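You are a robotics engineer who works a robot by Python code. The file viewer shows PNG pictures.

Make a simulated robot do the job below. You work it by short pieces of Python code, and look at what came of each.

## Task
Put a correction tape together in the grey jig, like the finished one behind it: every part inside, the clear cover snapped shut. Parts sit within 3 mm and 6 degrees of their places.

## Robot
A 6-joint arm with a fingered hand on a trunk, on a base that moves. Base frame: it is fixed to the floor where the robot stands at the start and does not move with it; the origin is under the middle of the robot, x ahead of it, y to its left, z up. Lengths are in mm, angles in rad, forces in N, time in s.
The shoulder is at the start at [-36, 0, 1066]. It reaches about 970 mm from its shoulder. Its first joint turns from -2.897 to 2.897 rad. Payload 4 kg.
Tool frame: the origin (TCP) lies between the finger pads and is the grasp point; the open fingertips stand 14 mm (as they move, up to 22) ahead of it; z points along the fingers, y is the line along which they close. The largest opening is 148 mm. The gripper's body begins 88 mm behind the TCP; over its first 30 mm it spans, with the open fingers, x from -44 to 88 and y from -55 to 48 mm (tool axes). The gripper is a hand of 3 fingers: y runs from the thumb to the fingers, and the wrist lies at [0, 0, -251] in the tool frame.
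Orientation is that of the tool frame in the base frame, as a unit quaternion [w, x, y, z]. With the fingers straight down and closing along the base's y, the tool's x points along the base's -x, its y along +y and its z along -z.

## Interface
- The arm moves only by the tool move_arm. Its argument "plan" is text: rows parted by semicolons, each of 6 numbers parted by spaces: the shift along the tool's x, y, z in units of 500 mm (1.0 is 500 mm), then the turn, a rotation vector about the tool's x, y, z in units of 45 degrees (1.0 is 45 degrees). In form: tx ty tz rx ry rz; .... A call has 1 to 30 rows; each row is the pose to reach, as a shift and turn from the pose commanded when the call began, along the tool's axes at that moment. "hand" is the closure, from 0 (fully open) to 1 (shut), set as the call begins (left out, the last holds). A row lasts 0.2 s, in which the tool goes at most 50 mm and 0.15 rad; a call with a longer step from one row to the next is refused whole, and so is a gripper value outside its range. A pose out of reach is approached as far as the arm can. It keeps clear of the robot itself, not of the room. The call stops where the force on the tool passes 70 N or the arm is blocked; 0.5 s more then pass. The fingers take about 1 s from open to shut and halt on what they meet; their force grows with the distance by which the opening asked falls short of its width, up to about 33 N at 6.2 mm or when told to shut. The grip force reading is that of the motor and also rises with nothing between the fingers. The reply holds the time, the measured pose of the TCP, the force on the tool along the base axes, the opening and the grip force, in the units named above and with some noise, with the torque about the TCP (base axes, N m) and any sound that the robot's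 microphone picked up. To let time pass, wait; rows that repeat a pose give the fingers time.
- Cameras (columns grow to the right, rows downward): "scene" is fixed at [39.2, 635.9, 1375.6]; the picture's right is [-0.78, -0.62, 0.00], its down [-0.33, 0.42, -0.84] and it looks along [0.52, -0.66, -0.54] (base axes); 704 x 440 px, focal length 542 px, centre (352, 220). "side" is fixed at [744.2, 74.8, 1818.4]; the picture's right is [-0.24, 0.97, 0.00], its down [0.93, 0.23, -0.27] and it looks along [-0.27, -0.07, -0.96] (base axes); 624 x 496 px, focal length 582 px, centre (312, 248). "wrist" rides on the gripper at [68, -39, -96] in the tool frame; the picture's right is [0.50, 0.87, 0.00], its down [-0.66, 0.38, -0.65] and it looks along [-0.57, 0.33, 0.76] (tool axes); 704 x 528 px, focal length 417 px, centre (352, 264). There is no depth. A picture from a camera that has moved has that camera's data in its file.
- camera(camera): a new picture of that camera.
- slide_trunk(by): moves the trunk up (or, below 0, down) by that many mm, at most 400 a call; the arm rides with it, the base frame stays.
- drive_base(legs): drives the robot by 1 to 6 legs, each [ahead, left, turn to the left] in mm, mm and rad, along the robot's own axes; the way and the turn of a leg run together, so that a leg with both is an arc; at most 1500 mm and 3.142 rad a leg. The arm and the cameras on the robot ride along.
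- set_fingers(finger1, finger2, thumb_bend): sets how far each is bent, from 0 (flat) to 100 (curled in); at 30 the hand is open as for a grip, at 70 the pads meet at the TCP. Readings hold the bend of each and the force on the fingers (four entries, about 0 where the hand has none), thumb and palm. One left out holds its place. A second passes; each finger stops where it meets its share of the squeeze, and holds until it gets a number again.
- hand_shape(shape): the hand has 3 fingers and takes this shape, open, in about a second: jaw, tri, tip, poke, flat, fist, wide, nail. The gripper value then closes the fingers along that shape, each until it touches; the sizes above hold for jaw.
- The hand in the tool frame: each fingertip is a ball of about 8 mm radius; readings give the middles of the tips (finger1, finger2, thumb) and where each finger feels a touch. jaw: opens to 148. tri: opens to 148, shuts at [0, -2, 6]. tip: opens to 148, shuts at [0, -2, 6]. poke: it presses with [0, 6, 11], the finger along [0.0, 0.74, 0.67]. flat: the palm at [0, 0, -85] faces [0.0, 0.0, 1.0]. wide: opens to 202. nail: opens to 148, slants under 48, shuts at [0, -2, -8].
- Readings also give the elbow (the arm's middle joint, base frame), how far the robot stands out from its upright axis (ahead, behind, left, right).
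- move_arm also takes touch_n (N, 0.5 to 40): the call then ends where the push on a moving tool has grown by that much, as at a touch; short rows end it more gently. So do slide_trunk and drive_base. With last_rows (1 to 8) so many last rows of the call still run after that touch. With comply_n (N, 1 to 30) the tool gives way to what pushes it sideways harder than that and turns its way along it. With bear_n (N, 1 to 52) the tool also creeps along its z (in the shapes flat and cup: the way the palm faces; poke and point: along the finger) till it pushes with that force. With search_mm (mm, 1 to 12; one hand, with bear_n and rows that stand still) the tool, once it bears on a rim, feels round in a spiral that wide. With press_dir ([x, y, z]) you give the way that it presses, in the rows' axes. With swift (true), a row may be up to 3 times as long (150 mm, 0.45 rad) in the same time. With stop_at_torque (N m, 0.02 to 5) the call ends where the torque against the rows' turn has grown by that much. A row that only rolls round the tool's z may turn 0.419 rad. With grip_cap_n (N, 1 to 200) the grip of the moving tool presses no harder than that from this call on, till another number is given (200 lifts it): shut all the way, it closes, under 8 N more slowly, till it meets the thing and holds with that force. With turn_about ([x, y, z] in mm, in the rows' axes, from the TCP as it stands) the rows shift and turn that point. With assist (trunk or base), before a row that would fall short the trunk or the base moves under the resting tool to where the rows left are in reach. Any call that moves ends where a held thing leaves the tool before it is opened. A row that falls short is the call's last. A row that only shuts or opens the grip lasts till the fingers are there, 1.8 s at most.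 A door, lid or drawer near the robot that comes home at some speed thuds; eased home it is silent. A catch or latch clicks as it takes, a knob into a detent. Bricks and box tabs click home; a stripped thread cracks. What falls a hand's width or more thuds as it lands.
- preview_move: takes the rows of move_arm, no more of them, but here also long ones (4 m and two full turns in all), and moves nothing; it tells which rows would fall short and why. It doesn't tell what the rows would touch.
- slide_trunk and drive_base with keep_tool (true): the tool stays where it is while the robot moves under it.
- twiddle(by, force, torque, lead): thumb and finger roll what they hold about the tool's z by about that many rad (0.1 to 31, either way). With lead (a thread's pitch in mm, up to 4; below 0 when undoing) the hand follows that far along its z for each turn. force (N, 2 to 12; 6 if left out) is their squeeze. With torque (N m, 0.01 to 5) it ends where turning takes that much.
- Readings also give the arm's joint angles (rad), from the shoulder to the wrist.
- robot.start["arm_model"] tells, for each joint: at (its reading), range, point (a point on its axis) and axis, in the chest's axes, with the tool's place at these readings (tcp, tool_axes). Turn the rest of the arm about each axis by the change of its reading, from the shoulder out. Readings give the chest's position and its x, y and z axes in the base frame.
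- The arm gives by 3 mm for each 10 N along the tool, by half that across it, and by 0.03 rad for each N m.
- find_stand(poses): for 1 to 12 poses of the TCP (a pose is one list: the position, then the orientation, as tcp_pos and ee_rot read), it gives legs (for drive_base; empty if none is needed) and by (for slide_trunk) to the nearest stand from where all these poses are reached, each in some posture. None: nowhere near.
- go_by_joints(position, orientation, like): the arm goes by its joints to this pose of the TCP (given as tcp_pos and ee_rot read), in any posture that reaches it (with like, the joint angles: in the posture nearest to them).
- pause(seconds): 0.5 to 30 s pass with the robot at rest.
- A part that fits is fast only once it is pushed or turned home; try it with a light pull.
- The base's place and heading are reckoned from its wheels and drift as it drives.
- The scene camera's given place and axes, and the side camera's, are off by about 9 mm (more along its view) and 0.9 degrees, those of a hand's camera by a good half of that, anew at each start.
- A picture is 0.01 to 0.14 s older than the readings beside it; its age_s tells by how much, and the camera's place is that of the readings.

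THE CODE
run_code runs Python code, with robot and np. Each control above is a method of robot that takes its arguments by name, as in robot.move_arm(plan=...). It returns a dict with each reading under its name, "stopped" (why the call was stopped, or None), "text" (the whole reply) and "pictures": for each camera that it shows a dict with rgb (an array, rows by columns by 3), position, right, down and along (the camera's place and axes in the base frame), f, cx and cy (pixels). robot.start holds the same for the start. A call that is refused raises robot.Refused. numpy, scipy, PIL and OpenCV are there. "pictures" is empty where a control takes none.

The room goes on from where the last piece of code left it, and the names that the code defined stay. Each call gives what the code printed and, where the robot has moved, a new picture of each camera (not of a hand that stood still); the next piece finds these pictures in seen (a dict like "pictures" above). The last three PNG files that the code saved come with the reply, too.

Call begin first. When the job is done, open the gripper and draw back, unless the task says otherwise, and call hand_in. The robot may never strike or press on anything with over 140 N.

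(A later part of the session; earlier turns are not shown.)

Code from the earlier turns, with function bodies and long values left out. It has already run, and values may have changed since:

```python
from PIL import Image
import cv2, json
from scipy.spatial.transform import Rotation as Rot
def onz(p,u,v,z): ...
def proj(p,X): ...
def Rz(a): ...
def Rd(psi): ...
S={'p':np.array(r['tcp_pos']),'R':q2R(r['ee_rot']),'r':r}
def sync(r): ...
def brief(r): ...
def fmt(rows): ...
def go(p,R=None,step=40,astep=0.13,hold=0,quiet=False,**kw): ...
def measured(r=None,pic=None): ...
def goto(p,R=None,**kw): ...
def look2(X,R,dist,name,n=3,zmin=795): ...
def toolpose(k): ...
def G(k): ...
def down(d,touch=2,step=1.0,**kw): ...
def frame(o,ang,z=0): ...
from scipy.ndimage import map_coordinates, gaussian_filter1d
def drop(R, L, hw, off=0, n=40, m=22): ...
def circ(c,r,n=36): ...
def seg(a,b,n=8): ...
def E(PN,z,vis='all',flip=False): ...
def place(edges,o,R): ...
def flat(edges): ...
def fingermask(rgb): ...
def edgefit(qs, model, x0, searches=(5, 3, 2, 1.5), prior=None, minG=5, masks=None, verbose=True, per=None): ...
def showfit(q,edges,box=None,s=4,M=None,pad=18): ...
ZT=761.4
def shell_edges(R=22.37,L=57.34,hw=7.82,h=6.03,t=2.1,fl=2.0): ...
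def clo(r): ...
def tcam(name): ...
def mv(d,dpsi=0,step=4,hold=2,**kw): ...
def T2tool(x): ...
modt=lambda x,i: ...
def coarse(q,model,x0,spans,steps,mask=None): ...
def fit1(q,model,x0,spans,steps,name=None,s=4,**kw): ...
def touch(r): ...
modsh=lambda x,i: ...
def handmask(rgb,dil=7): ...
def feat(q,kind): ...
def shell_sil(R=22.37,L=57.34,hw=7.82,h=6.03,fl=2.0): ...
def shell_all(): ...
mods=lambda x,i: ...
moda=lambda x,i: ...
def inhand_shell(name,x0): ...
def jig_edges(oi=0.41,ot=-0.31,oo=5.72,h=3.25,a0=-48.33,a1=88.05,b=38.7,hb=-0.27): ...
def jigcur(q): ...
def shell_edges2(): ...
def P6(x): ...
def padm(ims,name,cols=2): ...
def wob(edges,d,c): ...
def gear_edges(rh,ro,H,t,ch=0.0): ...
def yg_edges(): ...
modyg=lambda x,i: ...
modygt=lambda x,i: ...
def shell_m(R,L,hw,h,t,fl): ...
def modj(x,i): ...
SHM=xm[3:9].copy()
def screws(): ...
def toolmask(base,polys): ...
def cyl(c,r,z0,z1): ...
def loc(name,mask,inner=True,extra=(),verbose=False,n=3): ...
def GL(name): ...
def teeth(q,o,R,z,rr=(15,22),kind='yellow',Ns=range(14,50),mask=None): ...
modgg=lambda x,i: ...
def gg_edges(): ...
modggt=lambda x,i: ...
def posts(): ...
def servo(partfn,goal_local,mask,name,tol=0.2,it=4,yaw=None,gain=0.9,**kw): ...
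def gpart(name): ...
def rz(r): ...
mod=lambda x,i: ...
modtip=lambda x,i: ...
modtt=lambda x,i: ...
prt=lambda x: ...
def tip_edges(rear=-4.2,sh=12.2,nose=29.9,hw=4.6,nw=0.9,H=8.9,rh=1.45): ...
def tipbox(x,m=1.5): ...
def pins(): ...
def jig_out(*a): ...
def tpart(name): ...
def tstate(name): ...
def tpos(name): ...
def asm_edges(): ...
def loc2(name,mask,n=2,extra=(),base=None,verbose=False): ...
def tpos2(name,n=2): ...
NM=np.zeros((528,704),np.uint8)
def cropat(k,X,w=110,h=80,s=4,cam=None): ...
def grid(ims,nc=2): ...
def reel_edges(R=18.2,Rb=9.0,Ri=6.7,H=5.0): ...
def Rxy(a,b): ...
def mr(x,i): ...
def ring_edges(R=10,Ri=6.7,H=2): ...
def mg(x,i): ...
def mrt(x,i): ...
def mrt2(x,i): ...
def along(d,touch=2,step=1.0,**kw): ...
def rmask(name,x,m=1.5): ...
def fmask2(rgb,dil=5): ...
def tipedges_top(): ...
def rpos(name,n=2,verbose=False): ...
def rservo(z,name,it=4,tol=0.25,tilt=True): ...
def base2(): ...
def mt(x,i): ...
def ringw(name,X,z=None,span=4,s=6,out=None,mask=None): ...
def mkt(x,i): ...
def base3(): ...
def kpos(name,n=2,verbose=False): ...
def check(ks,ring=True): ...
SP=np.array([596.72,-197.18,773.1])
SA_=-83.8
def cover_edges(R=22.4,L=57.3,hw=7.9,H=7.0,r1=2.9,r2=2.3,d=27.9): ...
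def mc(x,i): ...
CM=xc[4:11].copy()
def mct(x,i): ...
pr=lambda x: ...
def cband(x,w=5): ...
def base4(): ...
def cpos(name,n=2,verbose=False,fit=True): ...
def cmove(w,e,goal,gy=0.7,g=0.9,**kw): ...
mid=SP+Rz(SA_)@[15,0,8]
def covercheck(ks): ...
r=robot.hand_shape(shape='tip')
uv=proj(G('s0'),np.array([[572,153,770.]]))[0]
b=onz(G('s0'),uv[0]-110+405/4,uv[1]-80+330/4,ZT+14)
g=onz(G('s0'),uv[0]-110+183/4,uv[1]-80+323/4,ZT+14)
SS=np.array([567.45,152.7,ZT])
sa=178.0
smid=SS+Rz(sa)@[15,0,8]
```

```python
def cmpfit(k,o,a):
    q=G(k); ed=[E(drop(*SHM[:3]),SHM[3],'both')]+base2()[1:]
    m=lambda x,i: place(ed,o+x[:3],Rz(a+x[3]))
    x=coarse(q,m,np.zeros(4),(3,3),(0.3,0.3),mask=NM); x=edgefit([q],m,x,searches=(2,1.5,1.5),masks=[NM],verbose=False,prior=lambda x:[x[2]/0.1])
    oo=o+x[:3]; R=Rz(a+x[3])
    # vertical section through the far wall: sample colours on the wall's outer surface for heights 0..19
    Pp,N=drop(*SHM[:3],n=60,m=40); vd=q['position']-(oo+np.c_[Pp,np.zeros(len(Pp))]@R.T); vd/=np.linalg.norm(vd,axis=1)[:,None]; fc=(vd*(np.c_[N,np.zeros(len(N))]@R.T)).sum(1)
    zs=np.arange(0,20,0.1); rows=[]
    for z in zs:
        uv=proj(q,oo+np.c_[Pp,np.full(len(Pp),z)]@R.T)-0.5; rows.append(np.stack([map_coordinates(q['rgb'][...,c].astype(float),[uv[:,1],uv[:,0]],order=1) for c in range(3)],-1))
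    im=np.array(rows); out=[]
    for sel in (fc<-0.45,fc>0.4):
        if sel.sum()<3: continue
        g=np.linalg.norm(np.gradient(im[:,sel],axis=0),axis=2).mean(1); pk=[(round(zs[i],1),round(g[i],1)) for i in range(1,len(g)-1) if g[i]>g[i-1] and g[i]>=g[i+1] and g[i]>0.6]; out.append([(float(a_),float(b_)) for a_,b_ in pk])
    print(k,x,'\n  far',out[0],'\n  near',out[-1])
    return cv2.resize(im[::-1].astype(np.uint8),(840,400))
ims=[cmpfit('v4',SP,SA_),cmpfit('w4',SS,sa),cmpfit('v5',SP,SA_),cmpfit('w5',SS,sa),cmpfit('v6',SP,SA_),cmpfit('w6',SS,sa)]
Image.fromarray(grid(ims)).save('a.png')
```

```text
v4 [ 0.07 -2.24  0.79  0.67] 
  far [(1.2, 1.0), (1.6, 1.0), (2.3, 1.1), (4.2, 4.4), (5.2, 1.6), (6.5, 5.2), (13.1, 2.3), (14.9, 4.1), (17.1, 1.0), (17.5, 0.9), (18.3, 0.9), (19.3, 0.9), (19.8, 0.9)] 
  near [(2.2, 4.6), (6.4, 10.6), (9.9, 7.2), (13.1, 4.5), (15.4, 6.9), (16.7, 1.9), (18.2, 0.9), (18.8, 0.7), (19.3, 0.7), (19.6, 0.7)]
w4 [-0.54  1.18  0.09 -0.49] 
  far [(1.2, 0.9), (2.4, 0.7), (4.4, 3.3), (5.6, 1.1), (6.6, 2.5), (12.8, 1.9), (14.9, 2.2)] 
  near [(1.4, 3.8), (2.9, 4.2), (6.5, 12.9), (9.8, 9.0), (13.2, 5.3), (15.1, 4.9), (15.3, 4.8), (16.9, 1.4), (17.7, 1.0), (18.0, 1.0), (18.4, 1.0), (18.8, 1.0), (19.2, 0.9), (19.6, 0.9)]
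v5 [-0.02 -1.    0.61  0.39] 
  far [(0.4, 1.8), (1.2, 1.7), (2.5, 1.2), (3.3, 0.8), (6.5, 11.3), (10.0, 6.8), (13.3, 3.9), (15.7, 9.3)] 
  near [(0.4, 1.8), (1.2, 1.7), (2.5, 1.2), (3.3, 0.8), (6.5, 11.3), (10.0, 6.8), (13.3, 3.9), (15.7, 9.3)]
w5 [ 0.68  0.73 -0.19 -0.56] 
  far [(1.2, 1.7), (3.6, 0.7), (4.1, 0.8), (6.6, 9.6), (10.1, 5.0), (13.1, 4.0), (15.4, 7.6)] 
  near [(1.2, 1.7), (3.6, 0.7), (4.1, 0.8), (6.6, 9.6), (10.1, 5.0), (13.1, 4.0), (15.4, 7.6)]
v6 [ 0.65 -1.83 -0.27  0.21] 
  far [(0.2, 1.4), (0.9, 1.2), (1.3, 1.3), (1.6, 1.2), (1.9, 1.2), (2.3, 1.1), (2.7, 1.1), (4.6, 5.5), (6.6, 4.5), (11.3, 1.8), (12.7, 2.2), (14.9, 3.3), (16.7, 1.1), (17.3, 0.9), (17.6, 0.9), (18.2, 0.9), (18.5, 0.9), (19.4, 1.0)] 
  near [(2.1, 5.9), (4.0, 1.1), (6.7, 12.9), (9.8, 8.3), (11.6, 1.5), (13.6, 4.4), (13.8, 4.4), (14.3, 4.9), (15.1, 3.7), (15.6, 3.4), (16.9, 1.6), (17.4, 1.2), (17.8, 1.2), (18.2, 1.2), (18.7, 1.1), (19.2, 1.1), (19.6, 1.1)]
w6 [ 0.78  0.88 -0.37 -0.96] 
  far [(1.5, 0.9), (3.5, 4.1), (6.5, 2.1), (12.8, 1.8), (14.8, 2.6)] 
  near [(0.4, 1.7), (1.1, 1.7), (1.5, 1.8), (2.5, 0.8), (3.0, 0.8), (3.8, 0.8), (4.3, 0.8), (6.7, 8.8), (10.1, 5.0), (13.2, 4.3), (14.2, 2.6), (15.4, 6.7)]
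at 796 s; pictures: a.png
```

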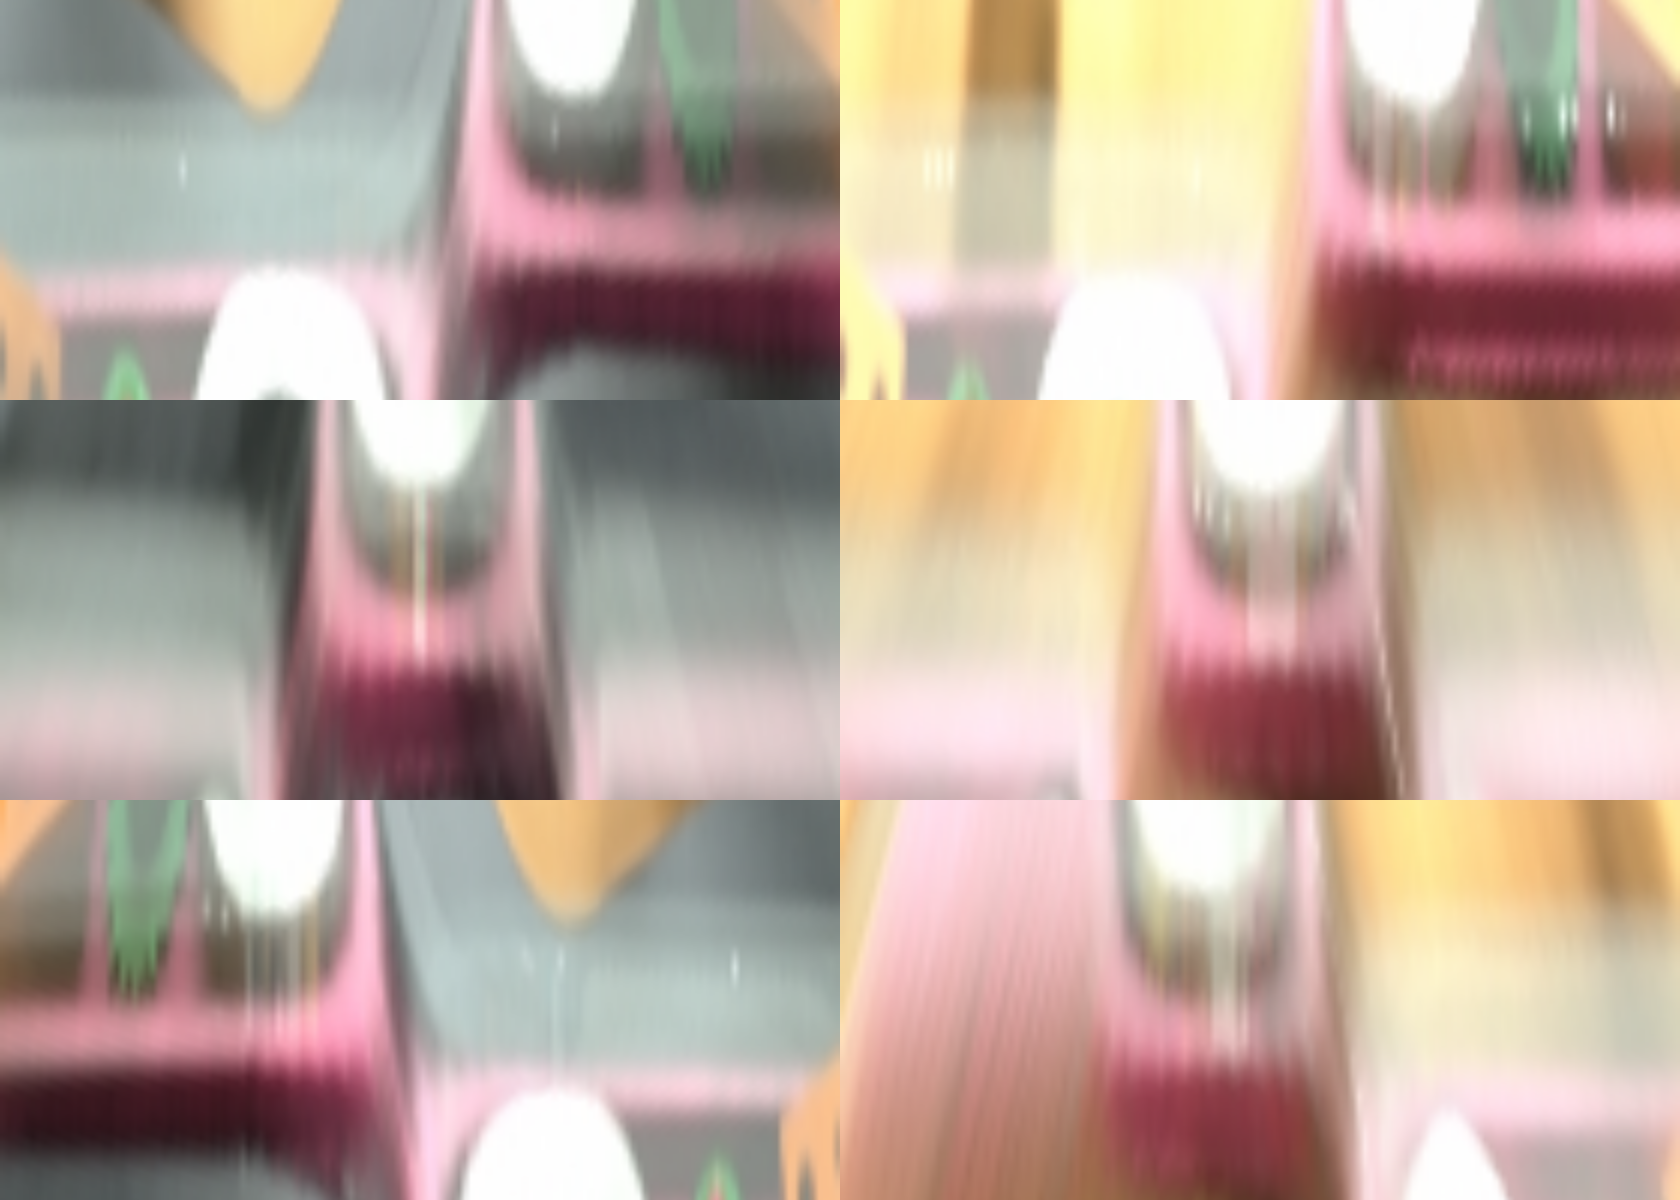

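```python
go([560,120,900],Rd(-190),step=30,quiet=True)
r=go([470,0,980],Rd(-110),step=30,hold=2)
r=robot.pause(seconds=2); print(r['gripper_width'],r['tcp_pos'])
ims=[]
for cam in ('scene','side'):
    a=robot.start['pictures'][cam]['rgb']; b=robot.camera(camera=cam)['pictures'][cam]['rgb']
    box=(20,60,500,440) if cam=='scene' else (90,240,620,496)
    ims+=[cv2.resize(i[box[1]:box[3],box[0]:box[2]],None,fx=1.75,fy=1.75,interpolation=cv2.INTER_CUBIC) for i in (a,b)]
Image.fromarray(grid(ims)).save('a.png')
```

```text
t 800.6 p [468.8, -1.2, 981.7] ypr [-110.    -0.1    0.1] F [-0.2, 0.3, 0.6] w 147.0 gf 0.1 ff [0.0, 0.0, 0.0, 0.0, 0.0, 0.0] stop None []
147.0 [468.7, -1.1, 981.7]
at 803 s; pictures: scene, wrist, side, a.png
```

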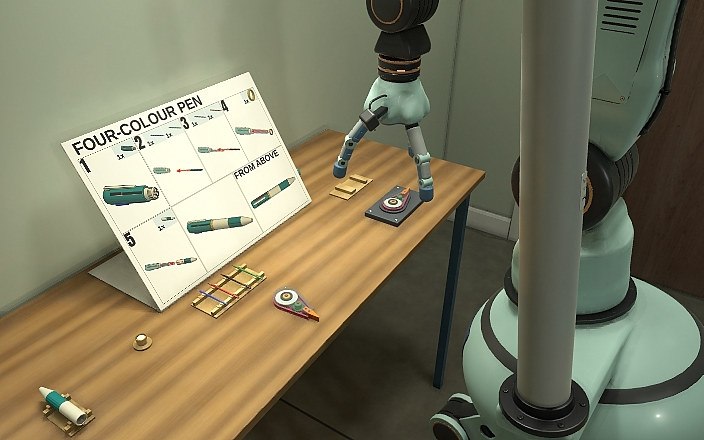

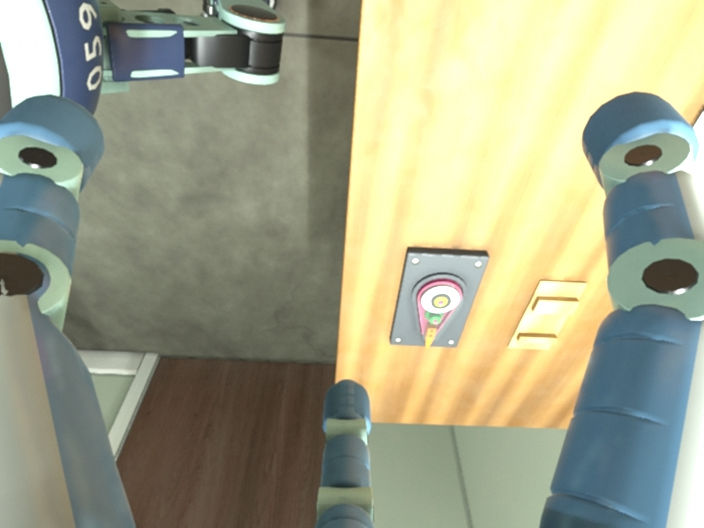

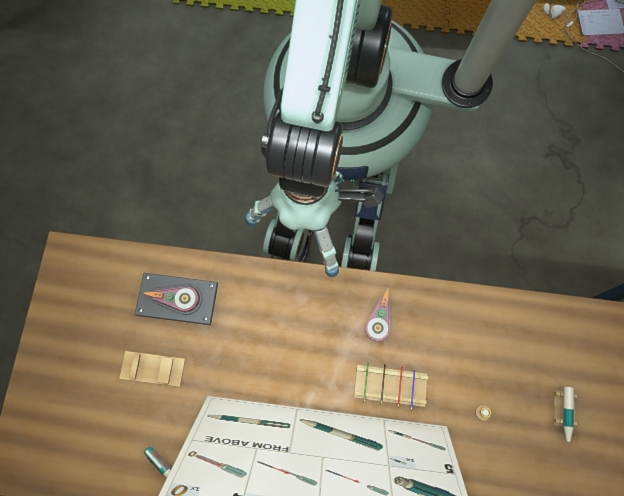

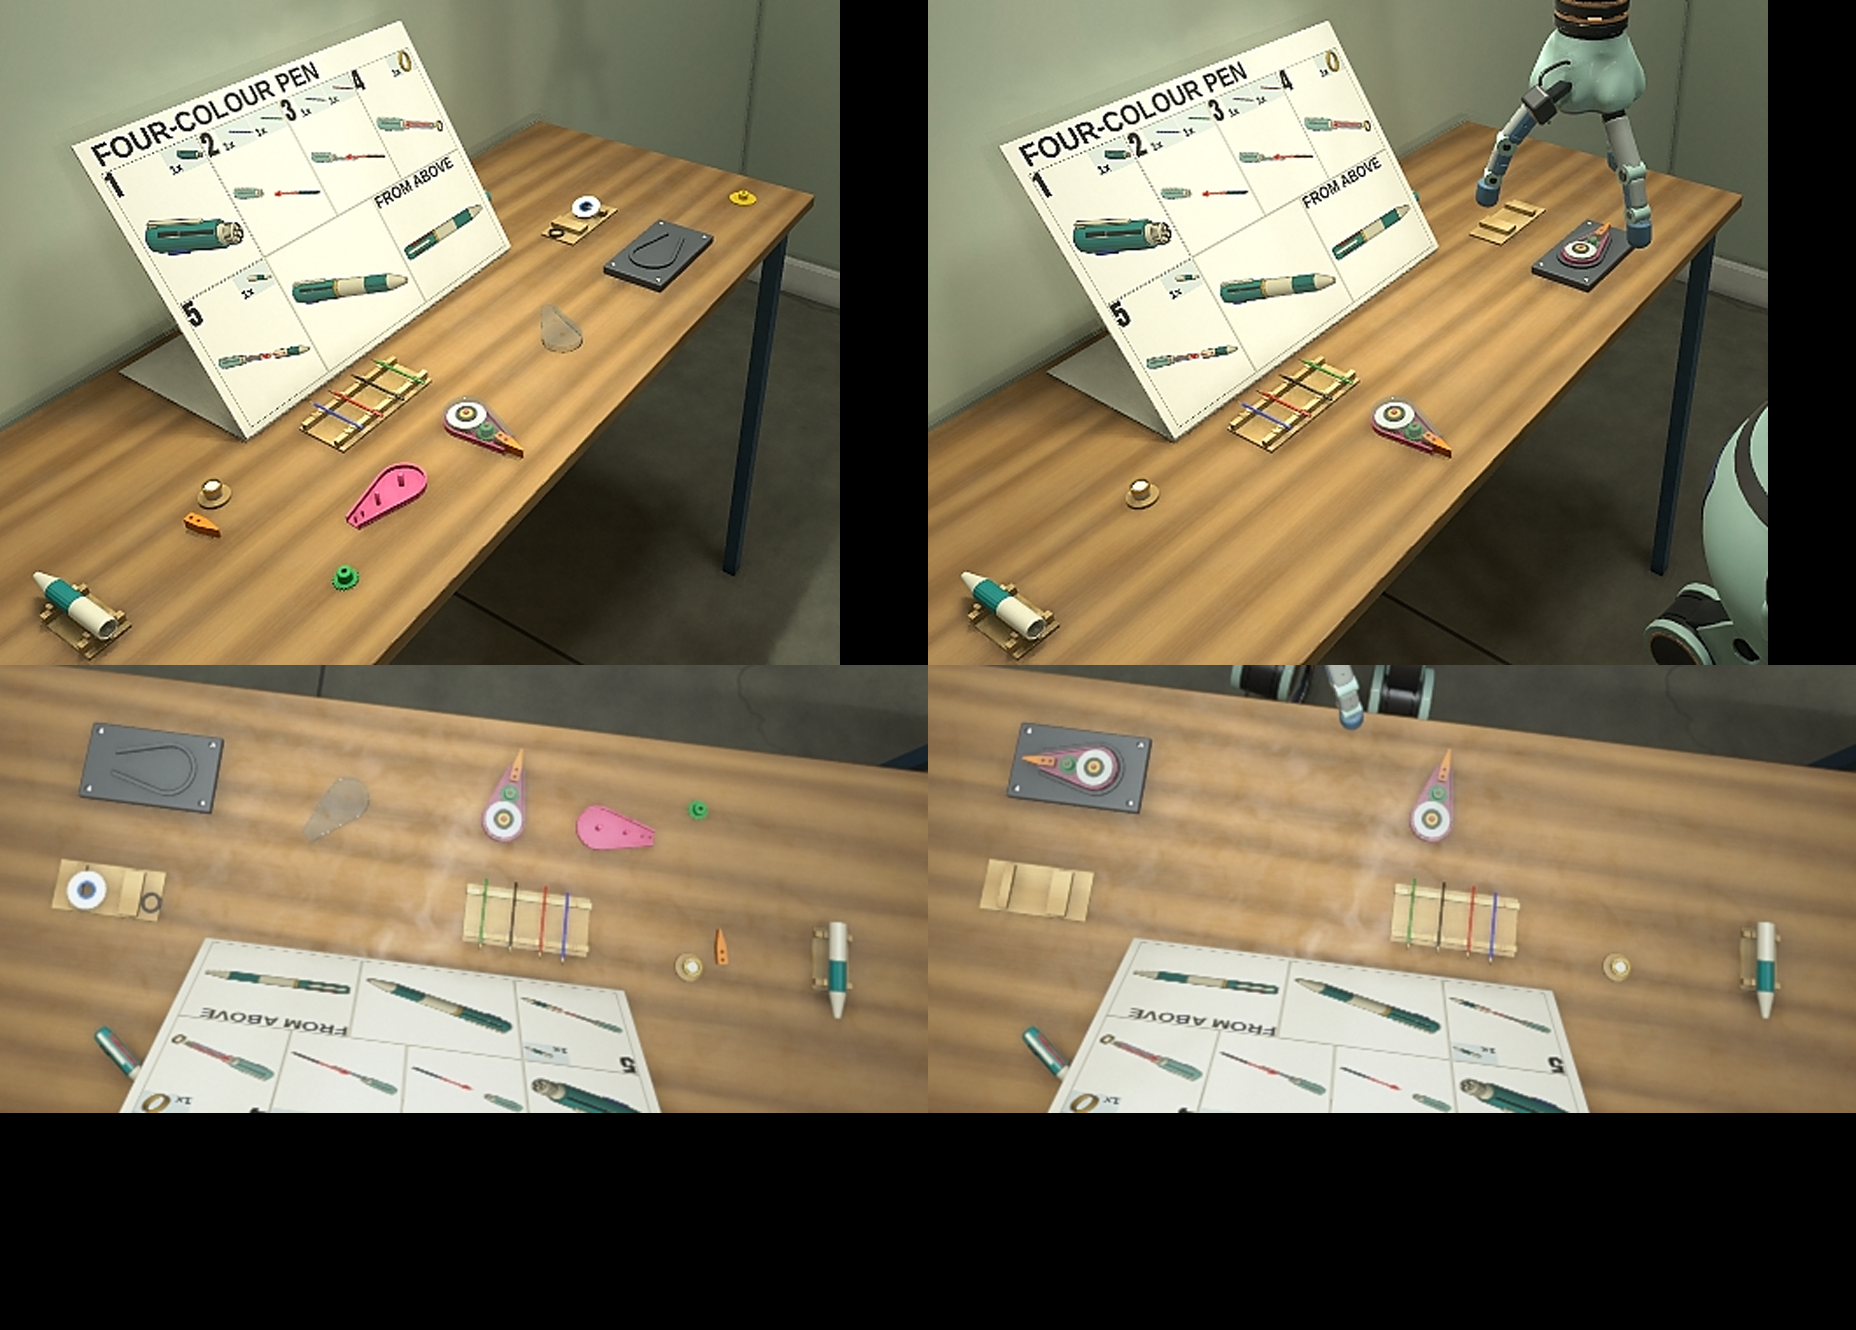

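Request:
hand_in()

```text
Handed in.
```

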